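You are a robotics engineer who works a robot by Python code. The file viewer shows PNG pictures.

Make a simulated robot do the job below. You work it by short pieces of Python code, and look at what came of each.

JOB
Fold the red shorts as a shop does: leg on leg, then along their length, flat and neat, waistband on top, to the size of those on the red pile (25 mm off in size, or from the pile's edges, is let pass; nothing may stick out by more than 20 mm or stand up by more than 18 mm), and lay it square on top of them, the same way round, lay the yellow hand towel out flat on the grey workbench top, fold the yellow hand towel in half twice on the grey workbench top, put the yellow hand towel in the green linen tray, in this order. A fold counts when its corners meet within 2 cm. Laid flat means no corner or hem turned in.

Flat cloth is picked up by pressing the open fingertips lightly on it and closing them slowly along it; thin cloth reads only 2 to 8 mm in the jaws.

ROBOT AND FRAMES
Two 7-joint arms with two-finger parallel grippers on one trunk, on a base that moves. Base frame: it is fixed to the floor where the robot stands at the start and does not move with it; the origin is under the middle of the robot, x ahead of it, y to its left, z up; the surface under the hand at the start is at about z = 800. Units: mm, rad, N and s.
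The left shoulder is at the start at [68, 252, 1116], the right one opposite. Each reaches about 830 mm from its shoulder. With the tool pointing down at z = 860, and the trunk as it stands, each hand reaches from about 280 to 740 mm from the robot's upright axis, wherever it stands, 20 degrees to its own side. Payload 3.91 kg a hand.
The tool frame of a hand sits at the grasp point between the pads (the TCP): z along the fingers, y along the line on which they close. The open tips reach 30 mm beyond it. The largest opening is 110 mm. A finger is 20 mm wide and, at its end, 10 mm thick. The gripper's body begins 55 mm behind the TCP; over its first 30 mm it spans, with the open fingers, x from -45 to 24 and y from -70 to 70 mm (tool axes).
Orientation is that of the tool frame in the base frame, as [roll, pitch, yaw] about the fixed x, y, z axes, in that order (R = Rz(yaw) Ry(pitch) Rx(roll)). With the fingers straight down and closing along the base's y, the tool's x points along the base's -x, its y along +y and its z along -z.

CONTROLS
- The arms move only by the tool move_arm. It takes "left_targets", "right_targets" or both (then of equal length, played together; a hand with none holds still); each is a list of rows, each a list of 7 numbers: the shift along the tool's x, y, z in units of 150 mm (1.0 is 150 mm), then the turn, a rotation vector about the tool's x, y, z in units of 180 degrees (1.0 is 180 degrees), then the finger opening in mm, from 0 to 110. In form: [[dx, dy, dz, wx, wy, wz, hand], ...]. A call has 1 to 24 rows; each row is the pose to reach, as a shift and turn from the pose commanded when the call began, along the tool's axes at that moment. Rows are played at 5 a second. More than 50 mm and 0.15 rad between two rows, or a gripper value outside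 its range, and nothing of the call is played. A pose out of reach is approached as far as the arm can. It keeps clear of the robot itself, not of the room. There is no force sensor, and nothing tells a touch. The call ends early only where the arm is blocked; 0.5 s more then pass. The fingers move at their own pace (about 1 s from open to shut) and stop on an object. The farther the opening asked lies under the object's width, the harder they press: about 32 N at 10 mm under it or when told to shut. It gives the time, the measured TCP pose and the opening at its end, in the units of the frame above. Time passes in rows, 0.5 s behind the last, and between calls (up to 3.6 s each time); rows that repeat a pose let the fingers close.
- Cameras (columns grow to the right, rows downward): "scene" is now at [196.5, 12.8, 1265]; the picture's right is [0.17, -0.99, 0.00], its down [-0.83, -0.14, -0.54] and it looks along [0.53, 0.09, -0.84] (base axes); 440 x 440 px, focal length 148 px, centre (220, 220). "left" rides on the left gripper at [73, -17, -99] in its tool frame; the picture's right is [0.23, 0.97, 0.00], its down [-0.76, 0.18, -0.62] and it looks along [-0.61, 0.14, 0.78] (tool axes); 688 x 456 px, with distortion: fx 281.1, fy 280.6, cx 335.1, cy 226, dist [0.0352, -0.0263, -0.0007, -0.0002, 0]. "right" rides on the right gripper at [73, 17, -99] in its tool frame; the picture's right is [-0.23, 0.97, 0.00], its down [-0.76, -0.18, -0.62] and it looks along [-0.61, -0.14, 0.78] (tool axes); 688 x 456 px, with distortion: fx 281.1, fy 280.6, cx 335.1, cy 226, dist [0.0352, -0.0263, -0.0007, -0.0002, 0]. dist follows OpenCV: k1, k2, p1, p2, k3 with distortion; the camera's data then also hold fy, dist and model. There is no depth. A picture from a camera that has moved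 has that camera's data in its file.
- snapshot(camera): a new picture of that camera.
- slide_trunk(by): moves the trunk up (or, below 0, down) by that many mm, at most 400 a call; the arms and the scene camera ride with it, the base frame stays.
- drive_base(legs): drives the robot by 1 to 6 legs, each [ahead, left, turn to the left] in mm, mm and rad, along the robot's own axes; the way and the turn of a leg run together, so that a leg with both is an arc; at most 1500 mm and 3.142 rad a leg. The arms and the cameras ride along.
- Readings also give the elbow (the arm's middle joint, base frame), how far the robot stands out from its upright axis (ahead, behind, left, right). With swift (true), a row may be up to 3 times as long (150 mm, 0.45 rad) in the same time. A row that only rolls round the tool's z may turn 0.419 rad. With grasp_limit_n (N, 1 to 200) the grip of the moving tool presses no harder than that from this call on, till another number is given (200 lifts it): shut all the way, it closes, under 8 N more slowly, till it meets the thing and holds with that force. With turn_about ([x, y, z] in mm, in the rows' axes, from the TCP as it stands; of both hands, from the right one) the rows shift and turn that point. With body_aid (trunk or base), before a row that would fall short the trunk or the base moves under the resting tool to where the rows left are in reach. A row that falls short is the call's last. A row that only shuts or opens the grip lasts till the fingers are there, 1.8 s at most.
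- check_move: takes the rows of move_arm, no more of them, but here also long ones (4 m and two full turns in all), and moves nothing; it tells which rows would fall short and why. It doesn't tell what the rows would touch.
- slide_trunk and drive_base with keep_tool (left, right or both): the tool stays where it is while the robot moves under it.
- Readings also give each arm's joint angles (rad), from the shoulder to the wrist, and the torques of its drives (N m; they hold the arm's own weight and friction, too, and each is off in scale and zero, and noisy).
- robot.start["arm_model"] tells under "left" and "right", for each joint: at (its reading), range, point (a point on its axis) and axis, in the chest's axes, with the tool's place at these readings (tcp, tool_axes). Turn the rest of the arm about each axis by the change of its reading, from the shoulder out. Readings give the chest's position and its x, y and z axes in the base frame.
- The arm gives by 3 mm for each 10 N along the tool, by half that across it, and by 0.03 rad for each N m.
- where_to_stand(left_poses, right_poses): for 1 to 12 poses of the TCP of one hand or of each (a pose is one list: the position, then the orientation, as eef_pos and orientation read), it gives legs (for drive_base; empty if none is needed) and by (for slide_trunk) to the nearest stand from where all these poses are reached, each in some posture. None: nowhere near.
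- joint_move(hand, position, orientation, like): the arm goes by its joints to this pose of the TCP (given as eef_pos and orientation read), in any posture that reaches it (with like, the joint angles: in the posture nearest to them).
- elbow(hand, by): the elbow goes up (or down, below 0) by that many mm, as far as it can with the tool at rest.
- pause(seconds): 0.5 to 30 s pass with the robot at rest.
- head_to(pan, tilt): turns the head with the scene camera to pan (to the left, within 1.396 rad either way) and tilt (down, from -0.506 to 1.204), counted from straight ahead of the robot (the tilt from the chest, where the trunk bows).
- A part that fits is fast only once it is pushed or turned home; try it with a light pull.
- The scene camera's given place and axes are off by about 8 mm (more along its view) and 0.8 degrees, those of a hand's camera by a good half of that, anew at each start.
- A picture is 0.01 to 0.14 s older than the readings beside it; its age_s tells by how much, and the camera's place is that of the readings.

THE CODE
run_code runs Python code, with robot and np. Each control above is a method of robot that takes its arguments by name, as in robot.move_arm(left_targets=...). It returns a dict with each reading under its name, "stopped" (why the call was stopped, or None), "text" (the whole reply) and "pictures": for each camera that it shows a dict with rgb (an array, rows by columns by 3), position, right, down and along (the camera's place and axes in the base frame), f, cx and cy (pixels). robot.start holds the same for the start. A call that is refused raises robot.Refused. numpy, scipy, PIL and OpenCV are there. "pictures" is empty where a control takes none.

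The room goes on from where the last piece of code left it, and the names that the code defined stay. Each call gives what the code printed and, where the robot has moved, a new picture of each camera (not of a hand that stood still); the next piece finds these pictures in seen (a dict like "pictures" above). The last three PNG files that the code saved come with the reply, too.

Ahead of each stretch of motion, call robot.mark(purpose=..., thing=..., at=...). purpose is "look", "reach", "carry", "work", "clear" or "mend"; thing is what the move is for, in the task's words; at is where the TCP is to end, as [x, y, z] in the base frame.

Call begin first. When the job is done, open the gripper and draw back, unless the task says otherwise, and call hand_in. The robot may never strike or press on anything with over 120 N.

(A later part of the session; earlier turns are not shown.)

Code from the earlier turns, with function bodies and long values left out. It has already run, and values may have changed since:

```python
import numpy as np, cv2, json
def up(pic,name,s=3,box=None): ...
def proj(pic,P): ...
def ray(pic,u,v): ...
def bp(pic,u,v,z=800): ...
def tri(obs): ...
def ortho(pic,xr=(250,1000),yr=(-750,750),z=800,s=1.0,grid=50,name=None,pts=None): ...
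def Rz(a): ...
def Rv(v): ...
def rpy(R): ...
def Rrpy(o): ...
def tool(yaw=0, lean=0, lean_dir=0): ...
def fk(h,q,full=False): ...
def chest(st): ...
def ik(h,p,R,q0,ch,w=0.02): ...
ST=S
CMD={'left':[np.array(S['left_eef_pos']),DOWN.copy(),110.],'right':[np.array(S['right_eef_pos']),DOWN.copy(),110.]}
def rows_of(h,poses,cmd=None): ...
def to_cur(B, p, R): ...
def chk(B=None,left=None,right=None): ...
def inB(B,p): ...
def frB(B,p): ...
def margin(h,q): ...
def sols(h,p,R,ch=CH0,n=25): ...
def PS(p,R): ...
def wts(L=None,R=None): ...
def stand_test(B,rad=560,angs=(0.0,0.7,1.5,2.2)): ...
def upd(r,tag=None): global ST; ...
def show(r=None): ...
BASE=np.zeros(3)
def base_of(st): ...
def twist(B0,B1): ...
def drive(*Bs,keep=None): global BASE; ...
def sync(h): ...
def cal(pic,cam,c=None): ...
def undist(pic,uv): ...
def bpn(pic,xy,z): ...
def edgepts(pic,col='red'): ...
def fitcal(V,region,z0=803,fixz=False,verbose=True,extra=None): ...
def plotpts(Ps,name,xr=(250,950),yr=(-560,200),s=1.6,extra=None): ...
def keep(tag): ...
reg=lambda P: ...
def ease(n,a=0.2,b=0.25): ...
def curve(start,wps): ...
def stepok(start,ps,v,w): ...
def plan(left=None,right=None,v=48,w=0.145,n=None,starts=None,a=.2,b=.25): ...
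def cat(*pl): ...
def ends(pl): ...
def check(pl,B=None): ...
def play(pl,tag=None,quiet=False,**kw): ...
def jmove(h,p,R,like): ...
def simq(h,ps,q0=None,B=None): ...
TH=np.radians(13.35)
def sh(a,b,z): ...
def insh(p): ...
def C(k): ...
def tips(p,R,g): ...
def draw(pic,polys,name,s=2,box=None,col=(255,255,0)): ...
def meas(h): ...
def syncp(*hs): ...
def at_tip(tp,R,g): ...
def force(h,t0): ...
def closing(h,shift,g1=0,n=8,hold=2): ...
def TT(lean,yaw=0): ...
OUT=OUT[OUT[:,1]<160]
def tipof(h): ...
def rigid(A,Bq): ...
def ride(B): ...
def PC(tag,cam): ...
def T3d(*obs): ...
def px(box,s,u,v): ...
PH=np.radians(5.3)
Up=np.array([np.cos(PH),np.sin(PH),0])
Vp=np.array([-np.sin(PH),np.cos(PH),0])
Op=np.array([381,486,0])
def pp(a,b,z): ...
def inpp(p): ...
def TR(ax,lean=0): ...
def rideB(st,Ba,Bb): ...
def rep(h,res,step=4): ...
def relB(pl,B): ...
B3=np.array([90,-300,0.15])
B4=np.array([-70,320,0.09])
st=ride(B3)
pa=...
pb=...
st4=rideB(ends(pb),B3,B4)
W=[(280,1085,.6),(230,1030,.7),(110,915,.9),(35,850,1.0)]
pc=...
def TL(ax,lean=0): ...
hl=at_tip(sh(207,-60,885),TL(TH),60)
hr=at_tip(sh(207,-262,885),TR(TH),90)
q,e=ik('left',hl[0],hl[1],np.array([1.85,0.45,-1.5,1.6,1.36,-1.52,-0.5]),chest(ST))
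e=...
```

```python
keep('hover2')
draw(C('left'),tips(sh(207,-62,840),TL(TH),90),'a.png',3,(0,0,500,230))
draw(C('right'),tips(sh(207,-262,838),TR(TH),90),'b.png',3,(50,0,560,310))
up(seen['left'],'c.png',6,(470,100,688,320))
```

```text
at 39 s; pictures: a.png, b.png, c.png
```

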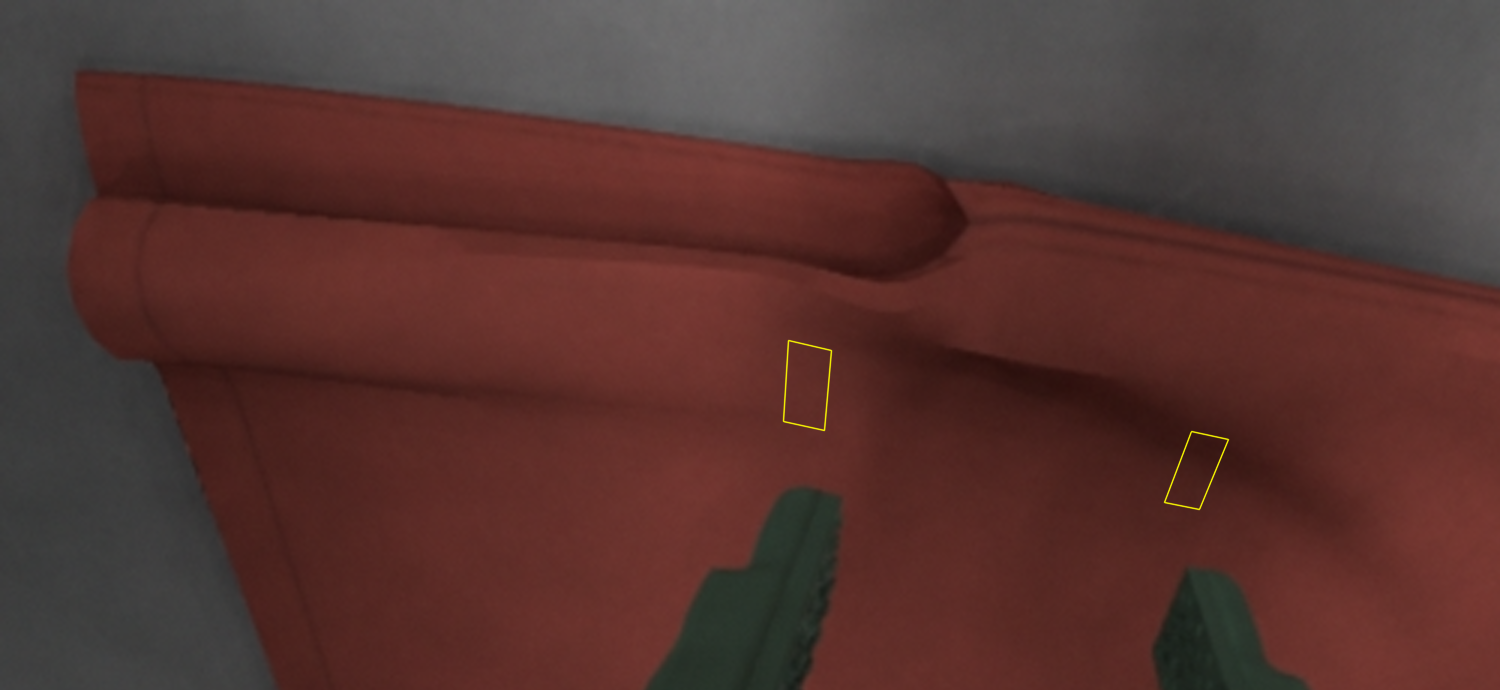

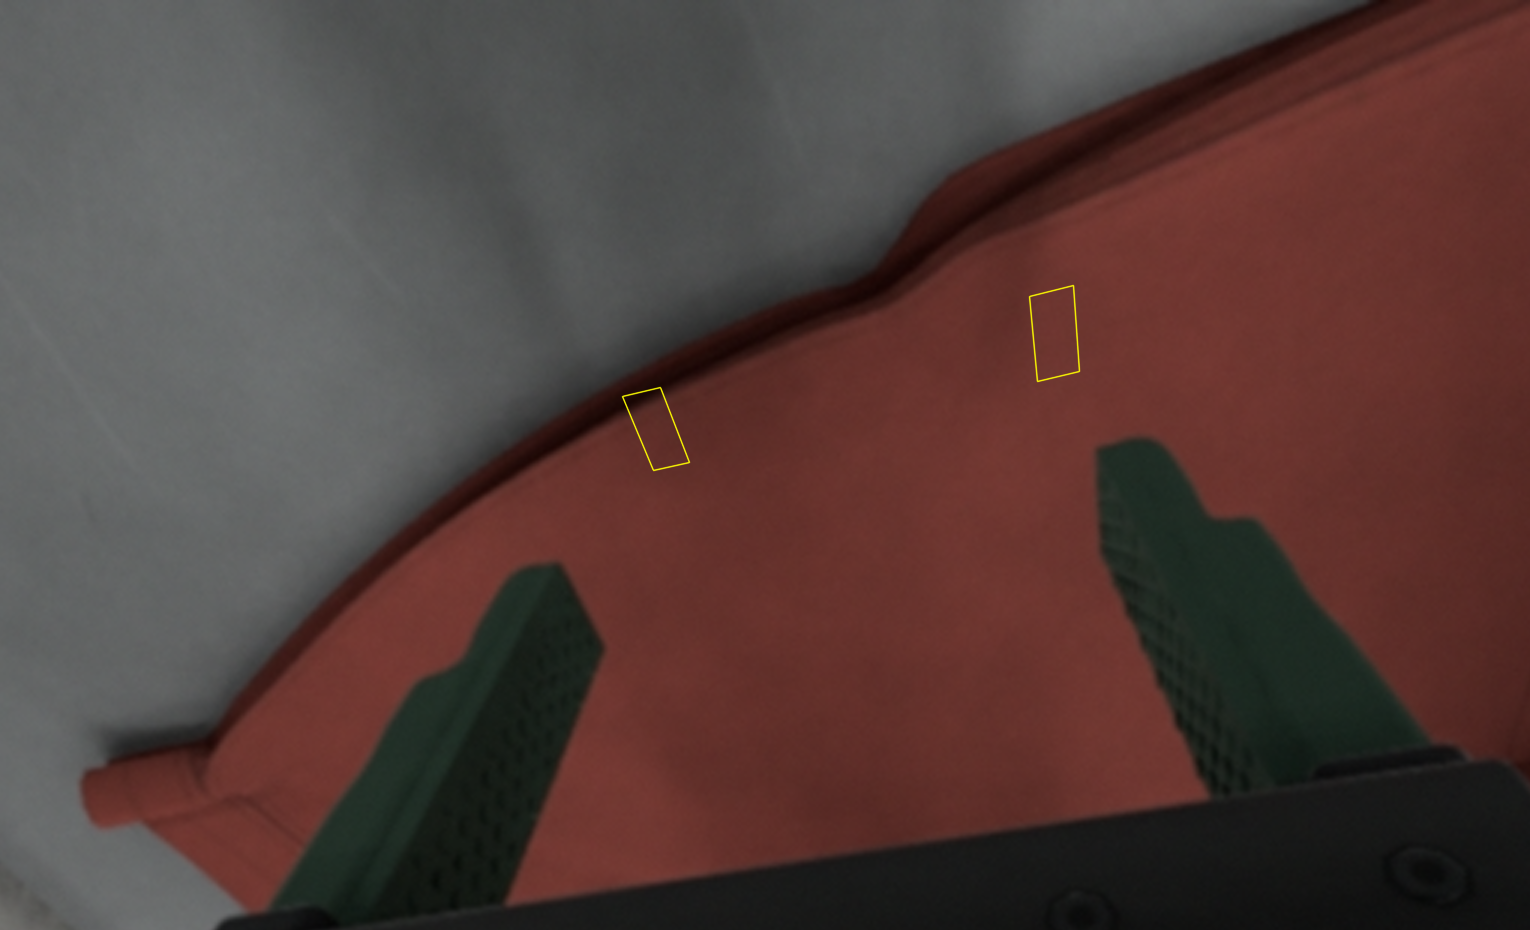

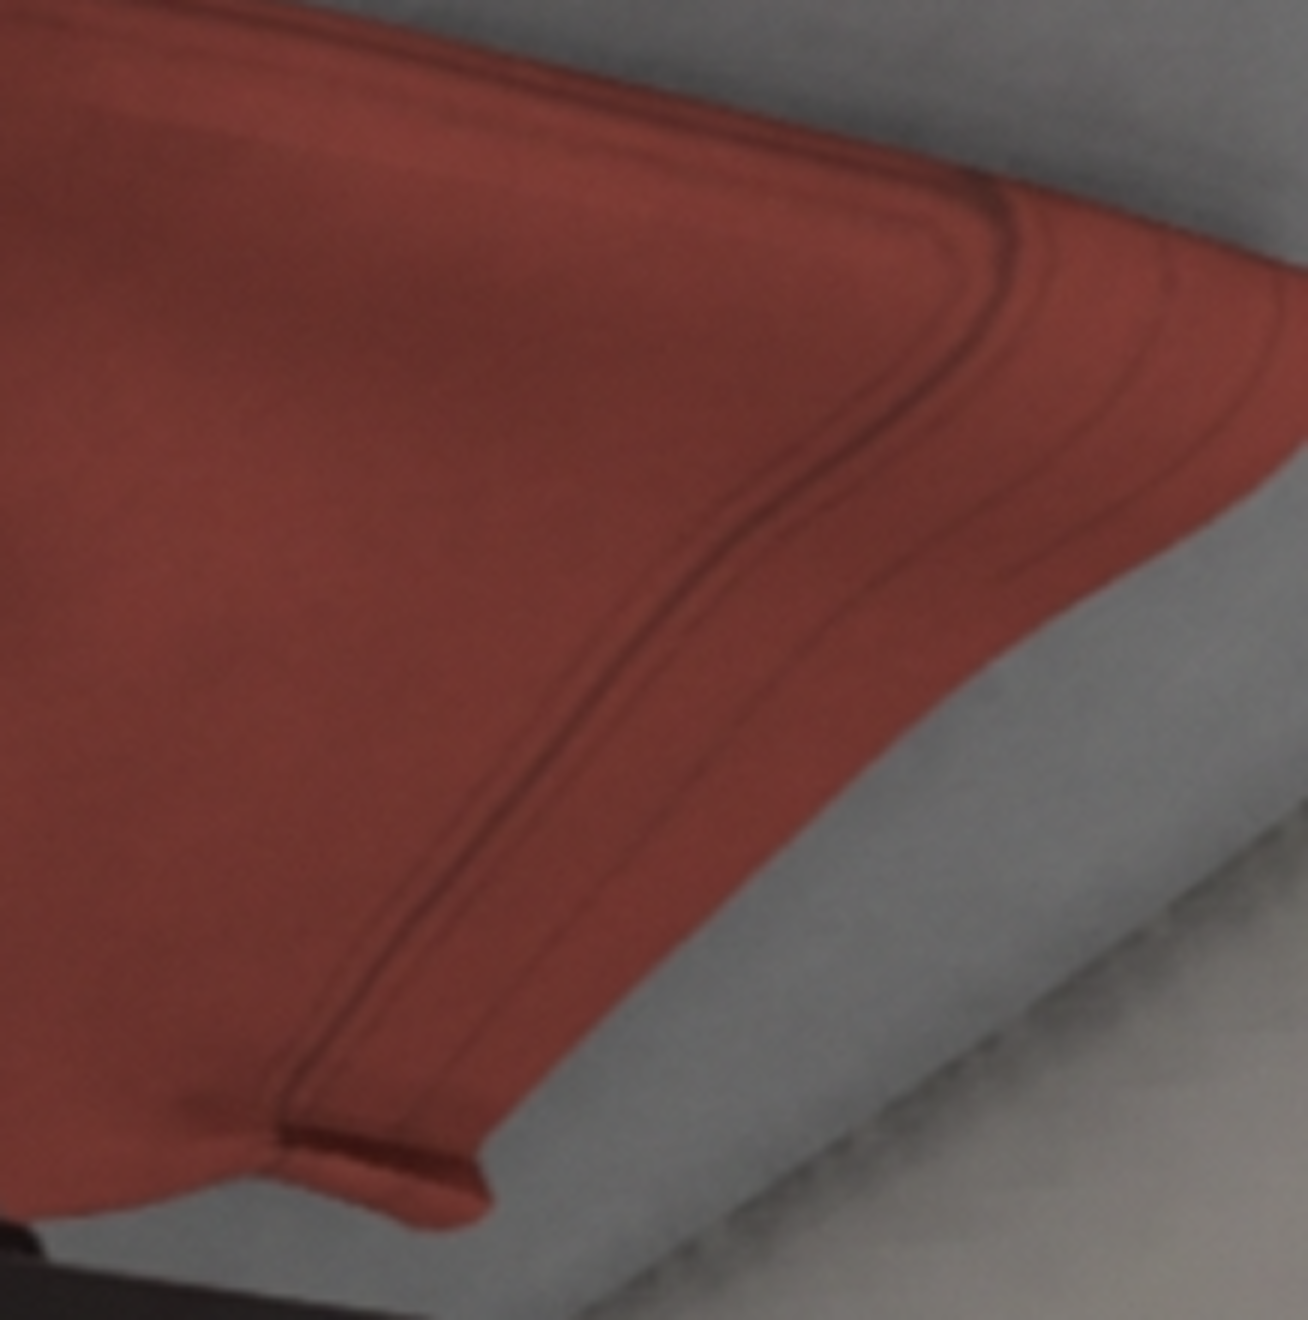

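```python
syncp()
AF=196
gl=at_tip(sh(AF,-74,804),TL(TH),96);gr=at_tip(sh(AF,-258,804),TR(TH),96)
p1=plan(left=[(gl[0]+[0,0,35],gl[1],96),gl],right=[(gr[0]+[0,0,35],gr[1],96),gr],n=7,b=.5)
p2={h:[(g[0],g[1],x) for x in (96,90,84,78,72,66,60)] for h,g in(('left',gl),('right',gr))}
tq0={h:np.array(ST[h+'_joint torques']) for h in CMD}
robot.mark(purpose='reach',thing='red shorts',at=list(map(float,gl[0])))
play(cat(p1,p2))
for h in CMD: print(h,force(h,tq0[h]).round(1),insh(tipof(h)).round(1))
```

```text
stopped: None t 43.2
left [ 572.  -211.9  835.2] err [-1.8  1.3  1.2] [-0.    -0.003 -0.002] gap 58.0 q [ 1.8   0.24 -1.5   1.57  1.31 -1.57 -0.18] el [423.3, 57.8, 1033.9]
right [ 615.2 -393.9  835.5] err [-1.1 -1.6  1.5] [-0.001 -0.006 -0.005] gap 57.8 q [ 1.81  0.67 -1.51  1.77  1.35 -1.52 -0.53] el [497.4, -676.6, 1049.3]
base [ 8.98330e+01 -3.01134e+02  1.63000e-01] [91.1, -300.4, 0.164] chest [139.0, -292.0, 1126.3]
left [ 2.8 -0.5  1.8] [194.6 -72.3]
right [1.5 1.1 2.2] [ 194.7 -259.4]
at 43 s; pictures: scene, right, left
```

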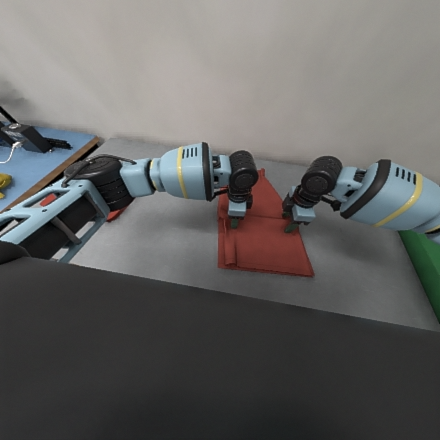

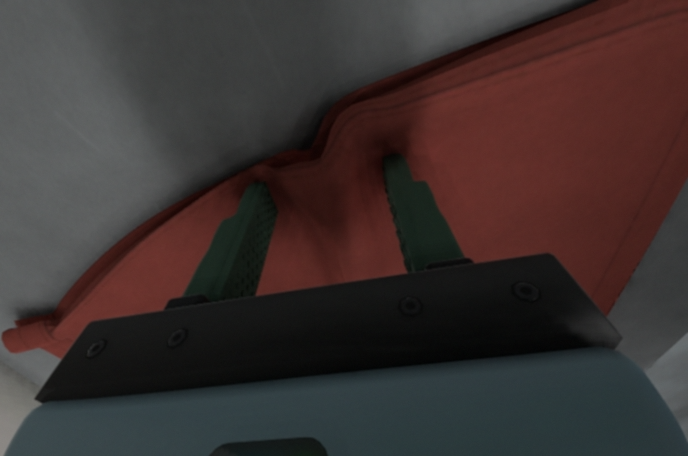

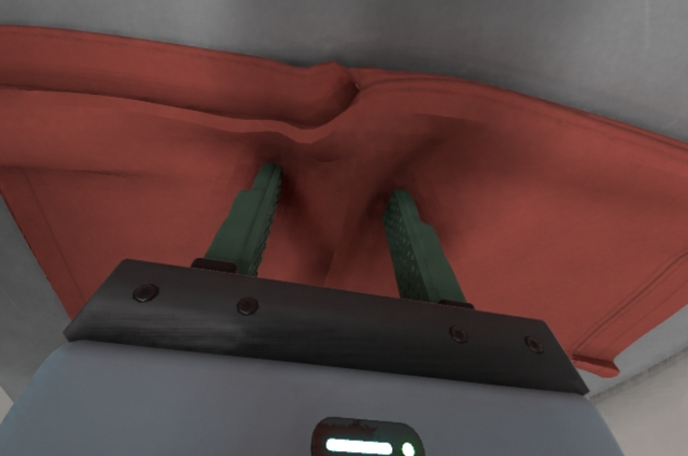

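```python
keep('half2')
def gam(pic,g=.6):
    q=dict(pic);q['rgb']=(255*(pic['rgb']/255.)**g).astype(np.uint8);return q
up(gam(seen['right']),'a.png',6,(220,60,450,230))
up(gam(seen['left']),'b.png',5,(200,30,480,260))
up(seen['scene'],'c.png',9,(200,160,330,290))
```

```text
at 43 s; pictures: a.png, b.png, c.png
```

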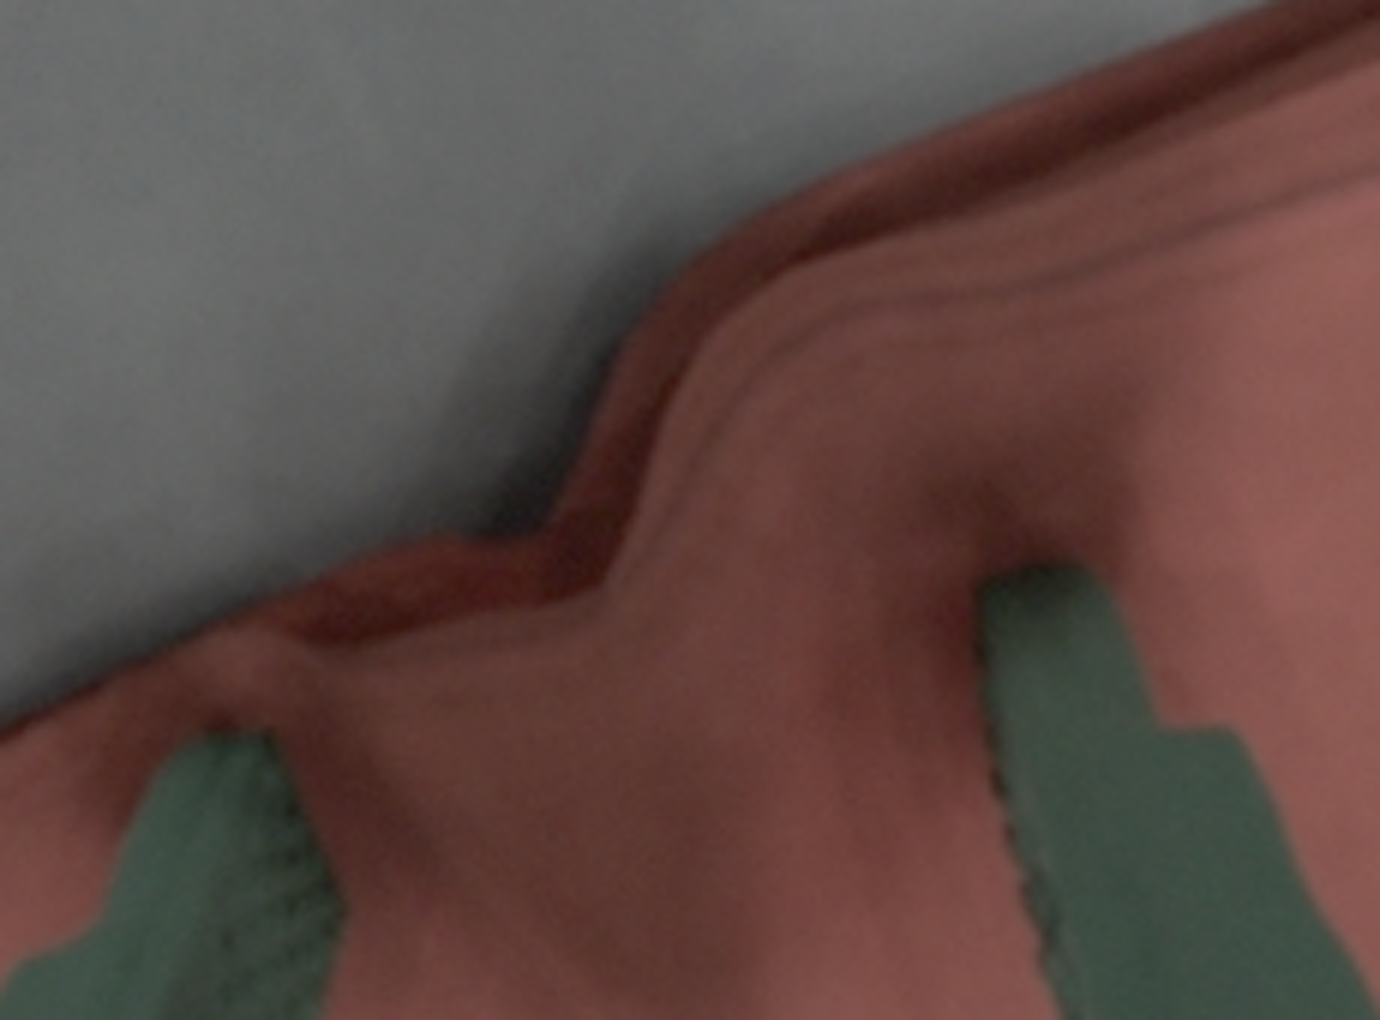

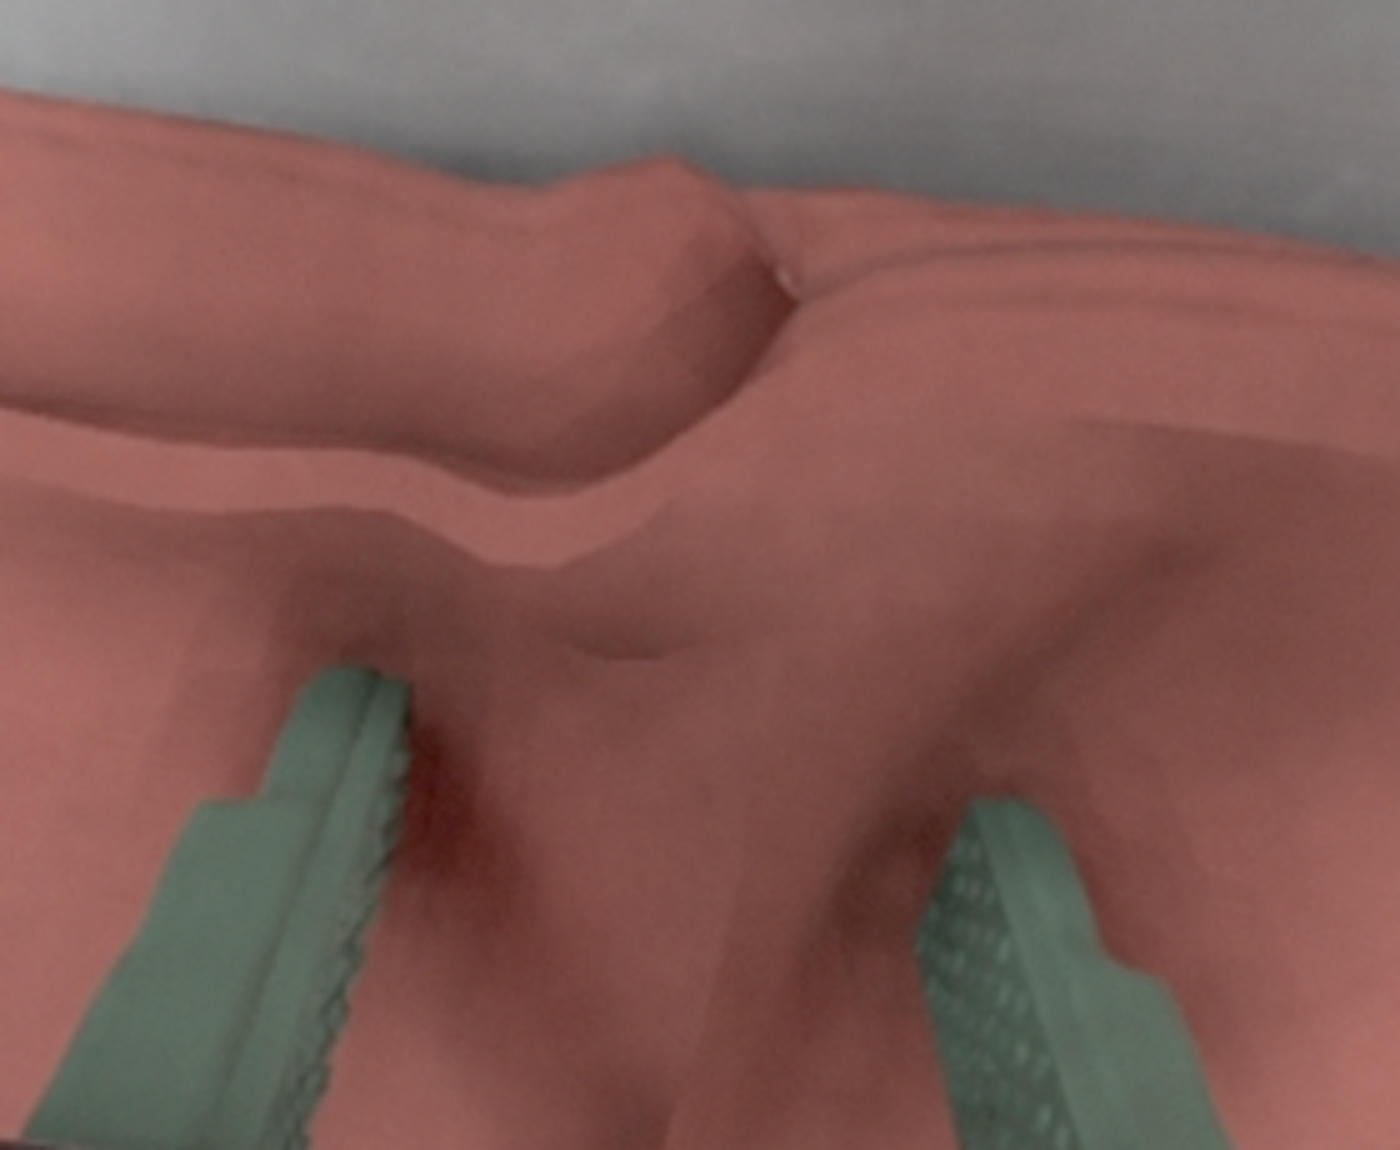

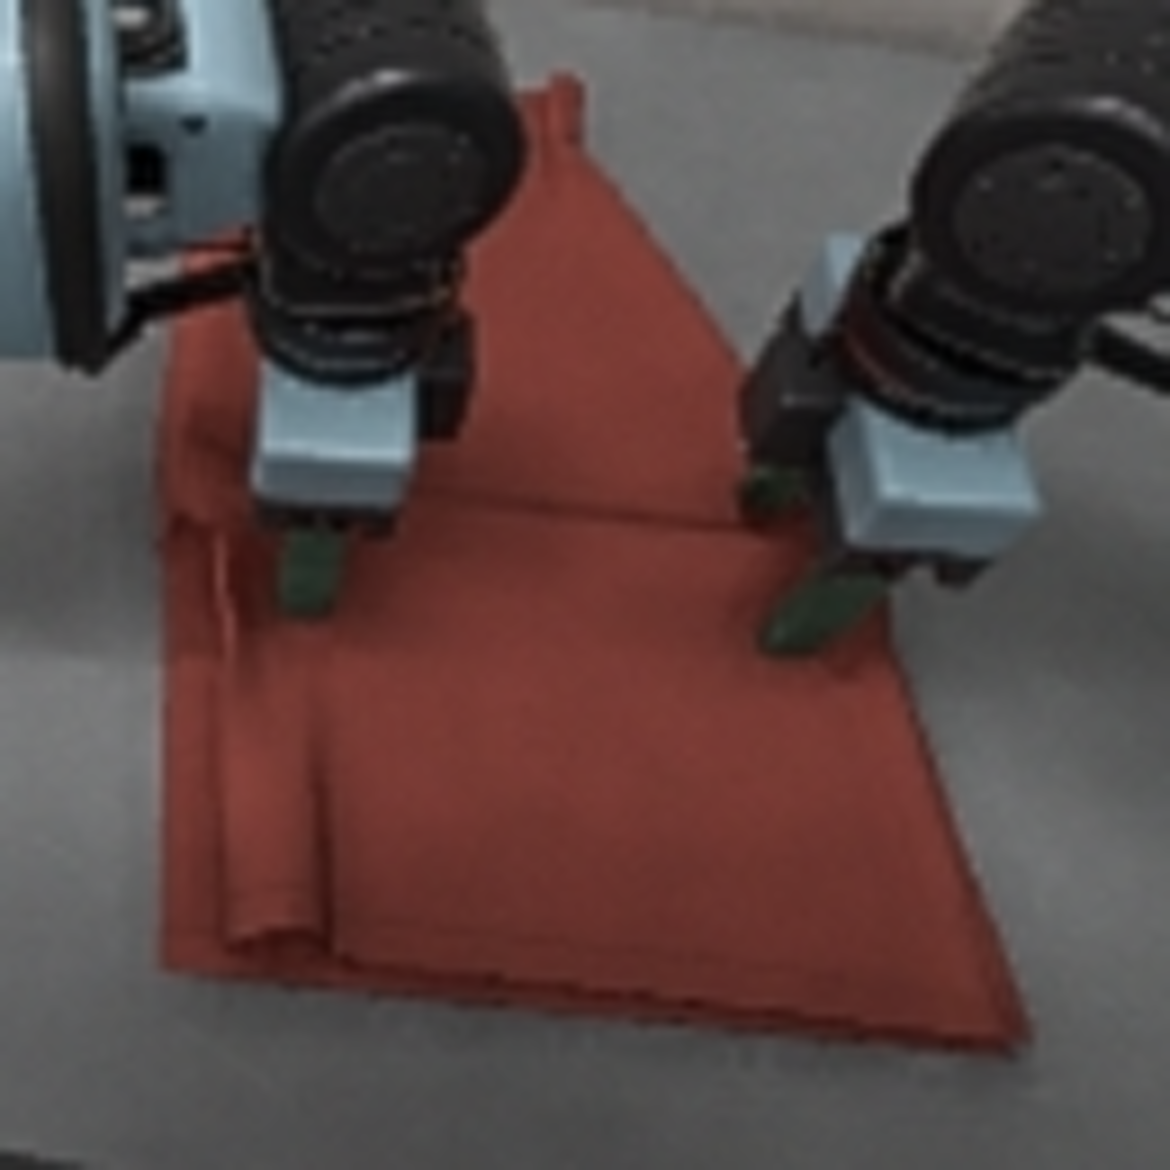

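```python
print([insh(bp(C('scene'),*px((200,160),9,u,v),805)).round(1) for u,v in((163,968),(1020,1055),(1010,1030),(335,957))])
pl={}
for h in CMD:
    p,R,g=CMD[h]
    pl[h]=[(p+[0,0,dz],R,x) for dz,x in((-1.5,54),(-1.5,48),(-1.5,42),(-1.5,36),(-1.5,30),(-1,24),(-.5,18),(0,10),(0,0),(0,0))]
play(pl)
for h in CMD: print(h,force(h,tq0[h]).round(1),insh(tipof(h)).round(1))
```

```text
[array([ 14.6, -32.9]), array([  13.2, -316.4]), array([  21., -315.]), array([ 23.8, -90.9])]
stopped: None t 47.2
left [ 572.2 -211.9  835.4] err [-1.6  1.3  1.4] [-0.004  0.002 -0.004] gap 7.0 q [ 1.79  0.23 -1.5   1.56  1.31 -1.58 -0.18] el [423.3, 57.8, 1033.9]
right [ 614.7 -393.4  835.5] err [-1.6 -1.1  1.5] [ 0.005 -0.005 -0.005] gap 7.5 q [ 1.8   0.67 -1.5   1.77  1.35 -1.51 -0.54] el [497.3, -675.1, 1047.0]
base [ 8.98330e+01 -3.01134e+02  1.63000e-01] [91.1, -300.4, 0.164] chest [139.0, -292.0, 1126.3]
left [ 0.6 -0.9  3.6] [194.7 -72.4]
right [1.8 2.8 1.4] [ 194.4 -258.6]
at 47 s; pictures: scene, right, left
```

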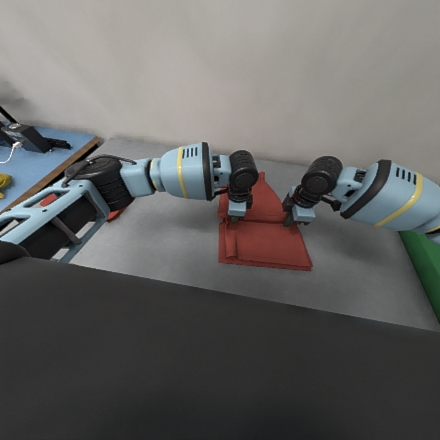

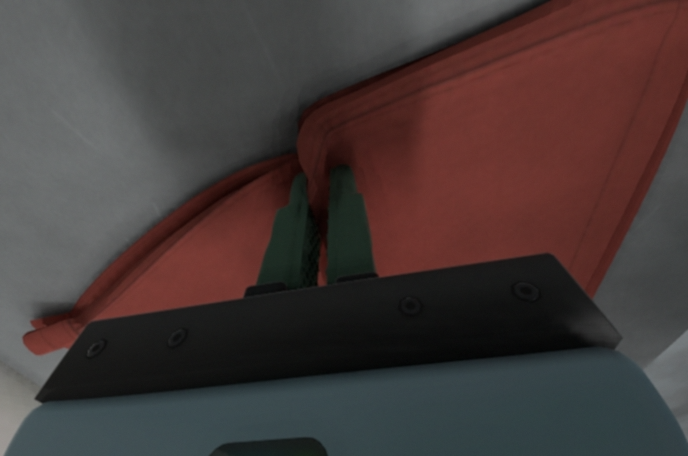

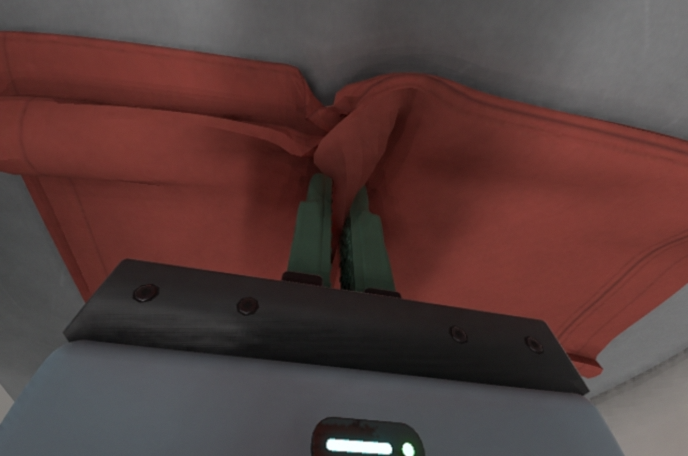

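```python
keep('pinch2')
up(gam(seen['right']),'a.png',6,(220,60,450,260))
up(gam(seen['left']),'b.png',5,(200,30,480,260))
ortho(C('scene'),xr=(330,930),yr=(-560,0),s=2,z=805,name='c.png',pts=OUT[::12]);
```

```text
at 47 s; pictures: a.png, b.png, c.png
```

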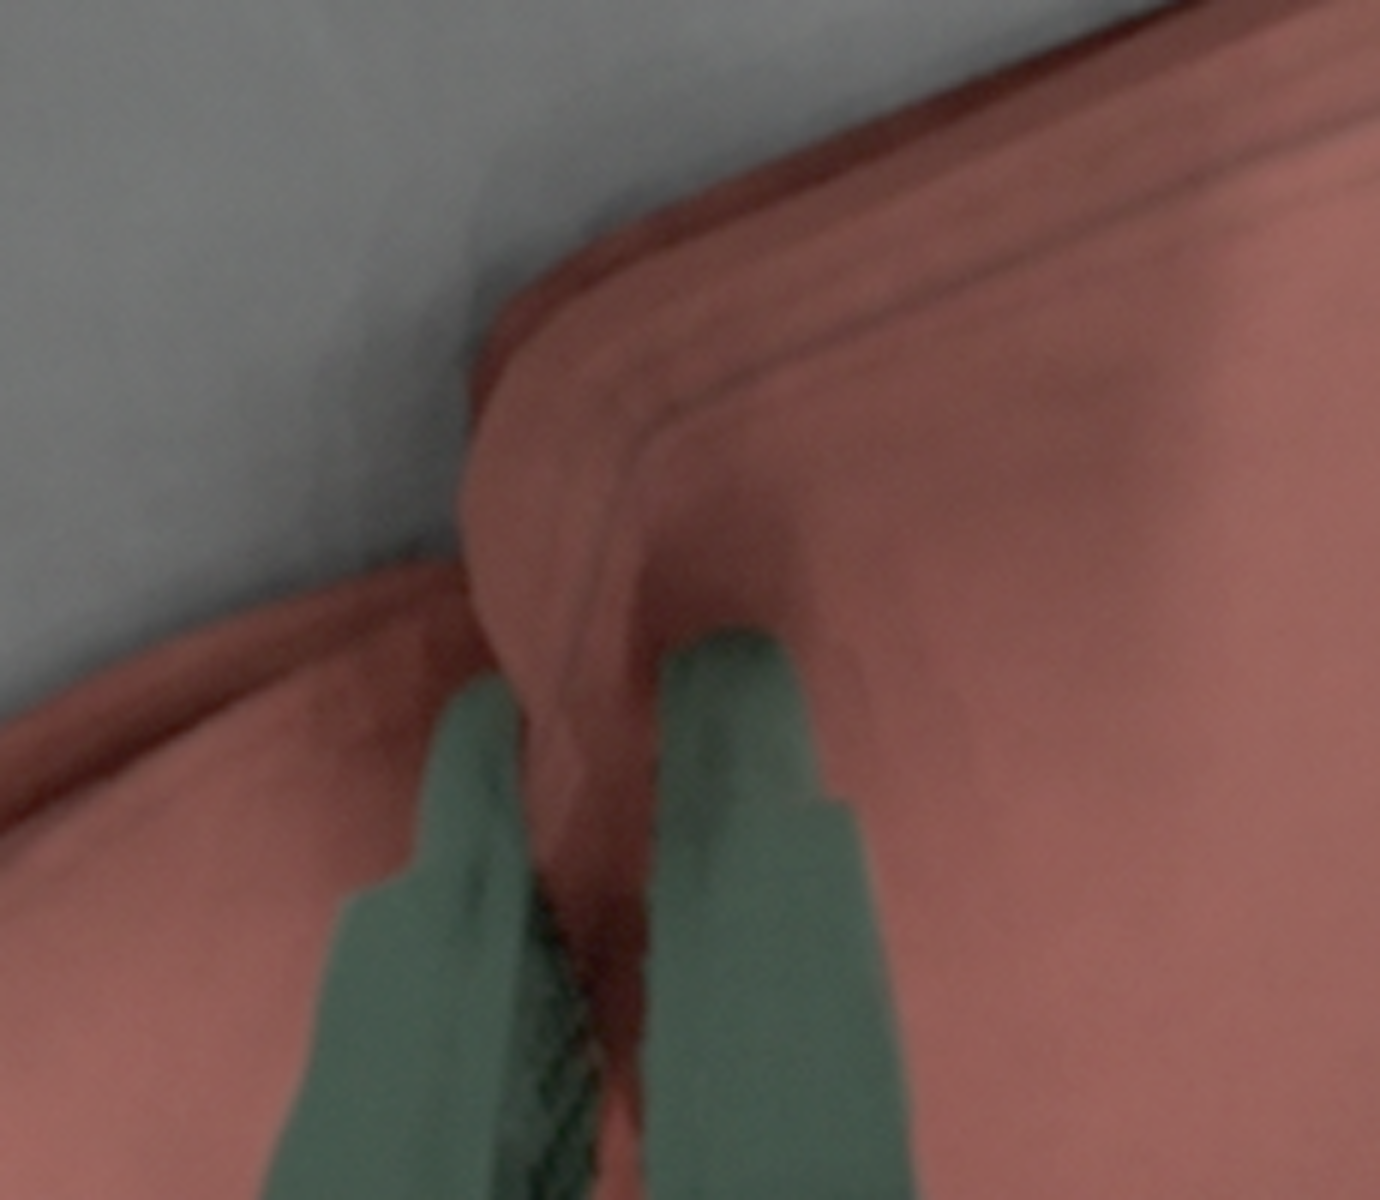

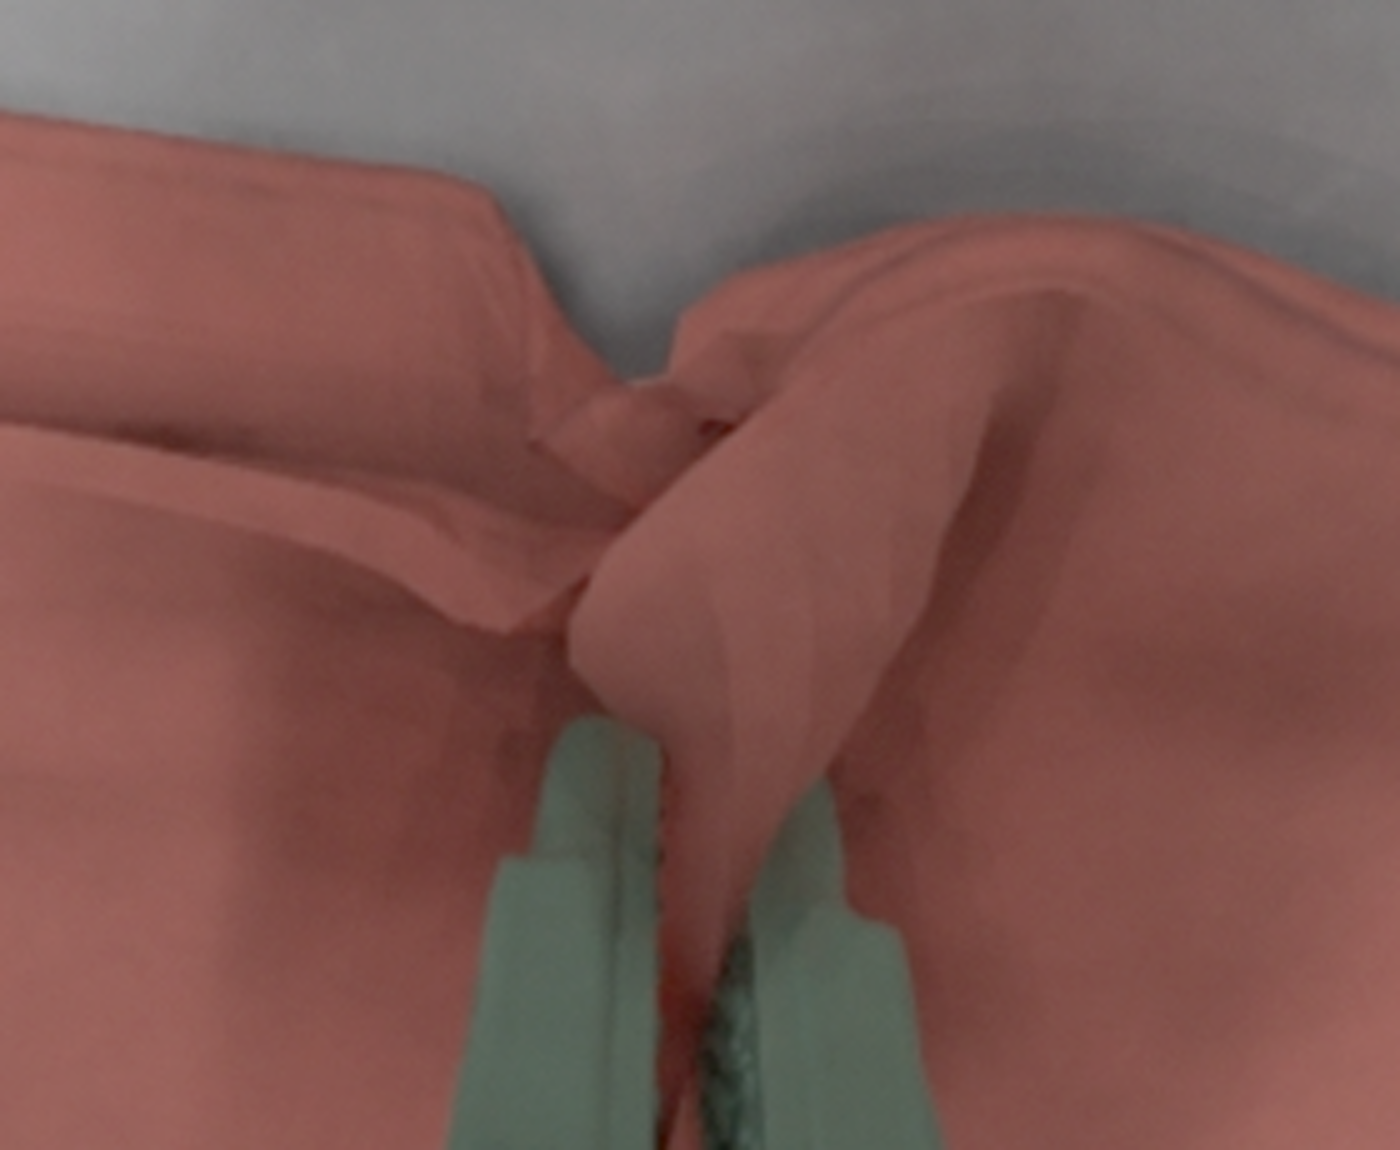

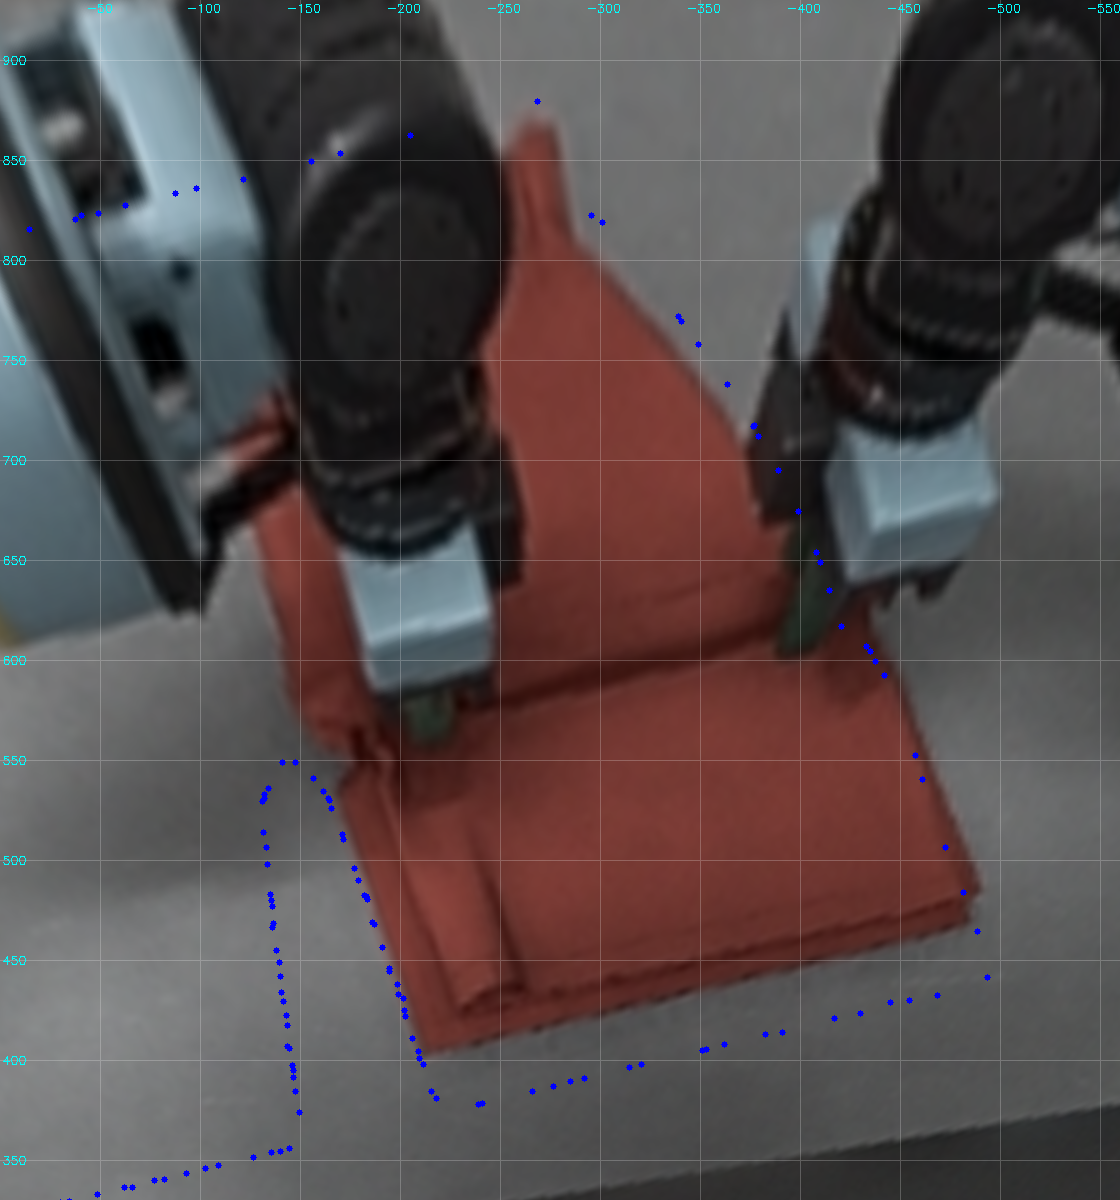

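```python
B4=np.array([-55,355,0.09])
BL,BR=-63,-250
carry={'left':at_tip(pp(255,BL,1092),TL(PH,.45),0),'right':at_tip(pp(255,BR,1092),TR(PH,.45),0)}
cur=rideB(carry,B4,base_of(ST))
print({h:(insh(cur[h][0]).round(),inB(BASE,cur[h][0]).round()) for h in cur})
pl=plan(left=[at_tip(sh(205,-73,850),TL(TH,.03),0),cur['left']],right=[at_tip(sh(205,-259,850),TR(TH,.03),0),cur['right']],v=28)
check(pl)
for h in CMD: rep(h,simq(h,pl[h]))
```

```text
{'left': (array([392., -65.]), array([ 687.,   30., 1119.])), 'right': (array([ 380., -252.]), array([ 687., -157., 1119.]))}
rows 17 | every row is in reach
left maxerr 0.0 minmargin [0.68 0.43 1.07 0.83 1.51 0.3  2.24] maxstep 0.11 end [ 2.29  0.03 -1.36  0.86  1.26 -1.58 -0.76]
right maxerr 0.0 minmargin [0.7  0.77 1.07 0.72 1.45 0.35 2.17] maxstep 0.1 end [ 2.26  0.37 -1.35  1.13  1.3  -1.58 -0.83]
at 47 s; pictures: scene
```

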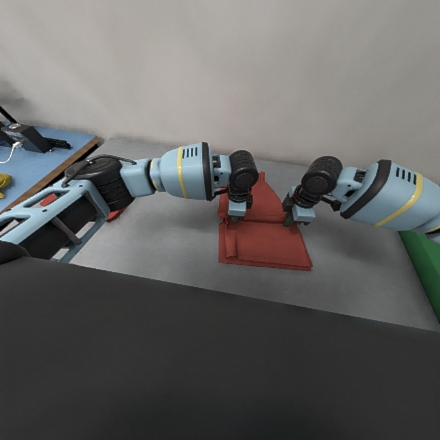

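```python
robot.mark(purpose='work',thing='red shorts',at=list(map(float,cur['left'][0])))
play(pl);
```

```text
stopped: None t 51.0
left [ 763.5 -156.8 1117.7] err [ 0.9  2.5 -1.3] [ 0.     0.005 -0.003] gap 6.9 q [ 2.27  0.04 -1.33  0.88  1.24 -1.59 -0.76] el [439.3, -5.8, 1193.9]
right [ 795.  -343.1 1118.3] err [ 1.4  0.6 -0.7] [0.002 0.009 0.001] gap 6.8 q [ 2.25  0.36 -1.33  1.13  1.29 -1.6  -0.84] el [522.6, -575.1, 1184.2]
base [ 8.98330e+01 -3.01134e+02  1.63000e-01] [91.1, -300.4, 0.164] chest [140.0, -294.1, 1127.7]
at 52 s; pictures: scene, right, left
```

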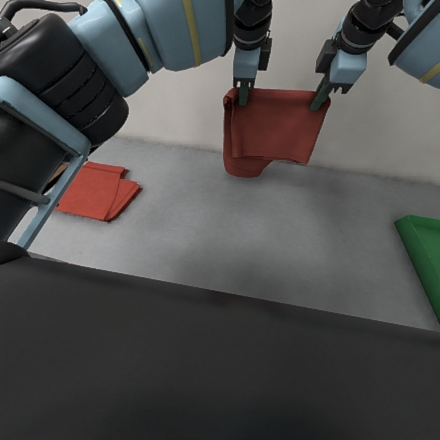

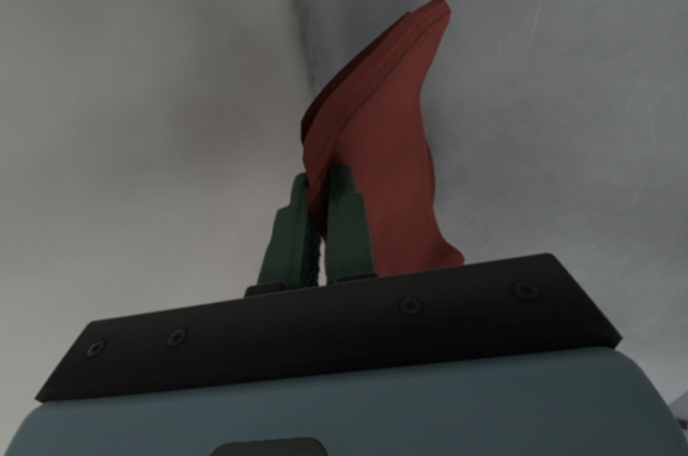

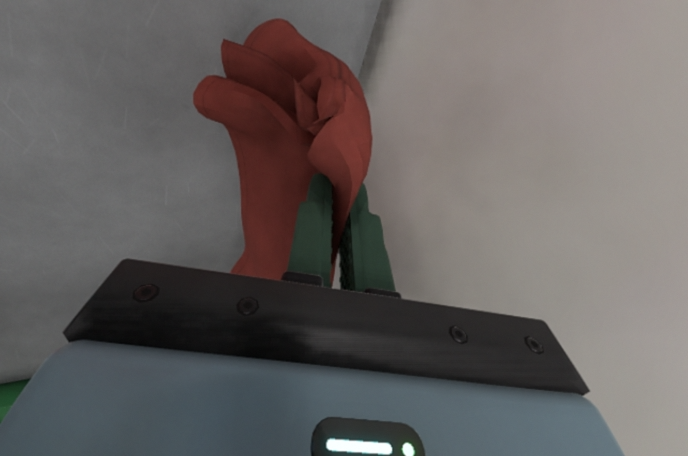

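```python
keep('hang2')
up(gam(seen['left'],.7),'a.png',5,(170,0,410,290))
up(gam(seen['scene'],.7),'b.png',10,(210,70,345,190))
up(gam(seen['right'],.7),'c.png',4,(270,0,490,290))
```

```text
at 52 s; pictures: a.png, b.png, c.png
```

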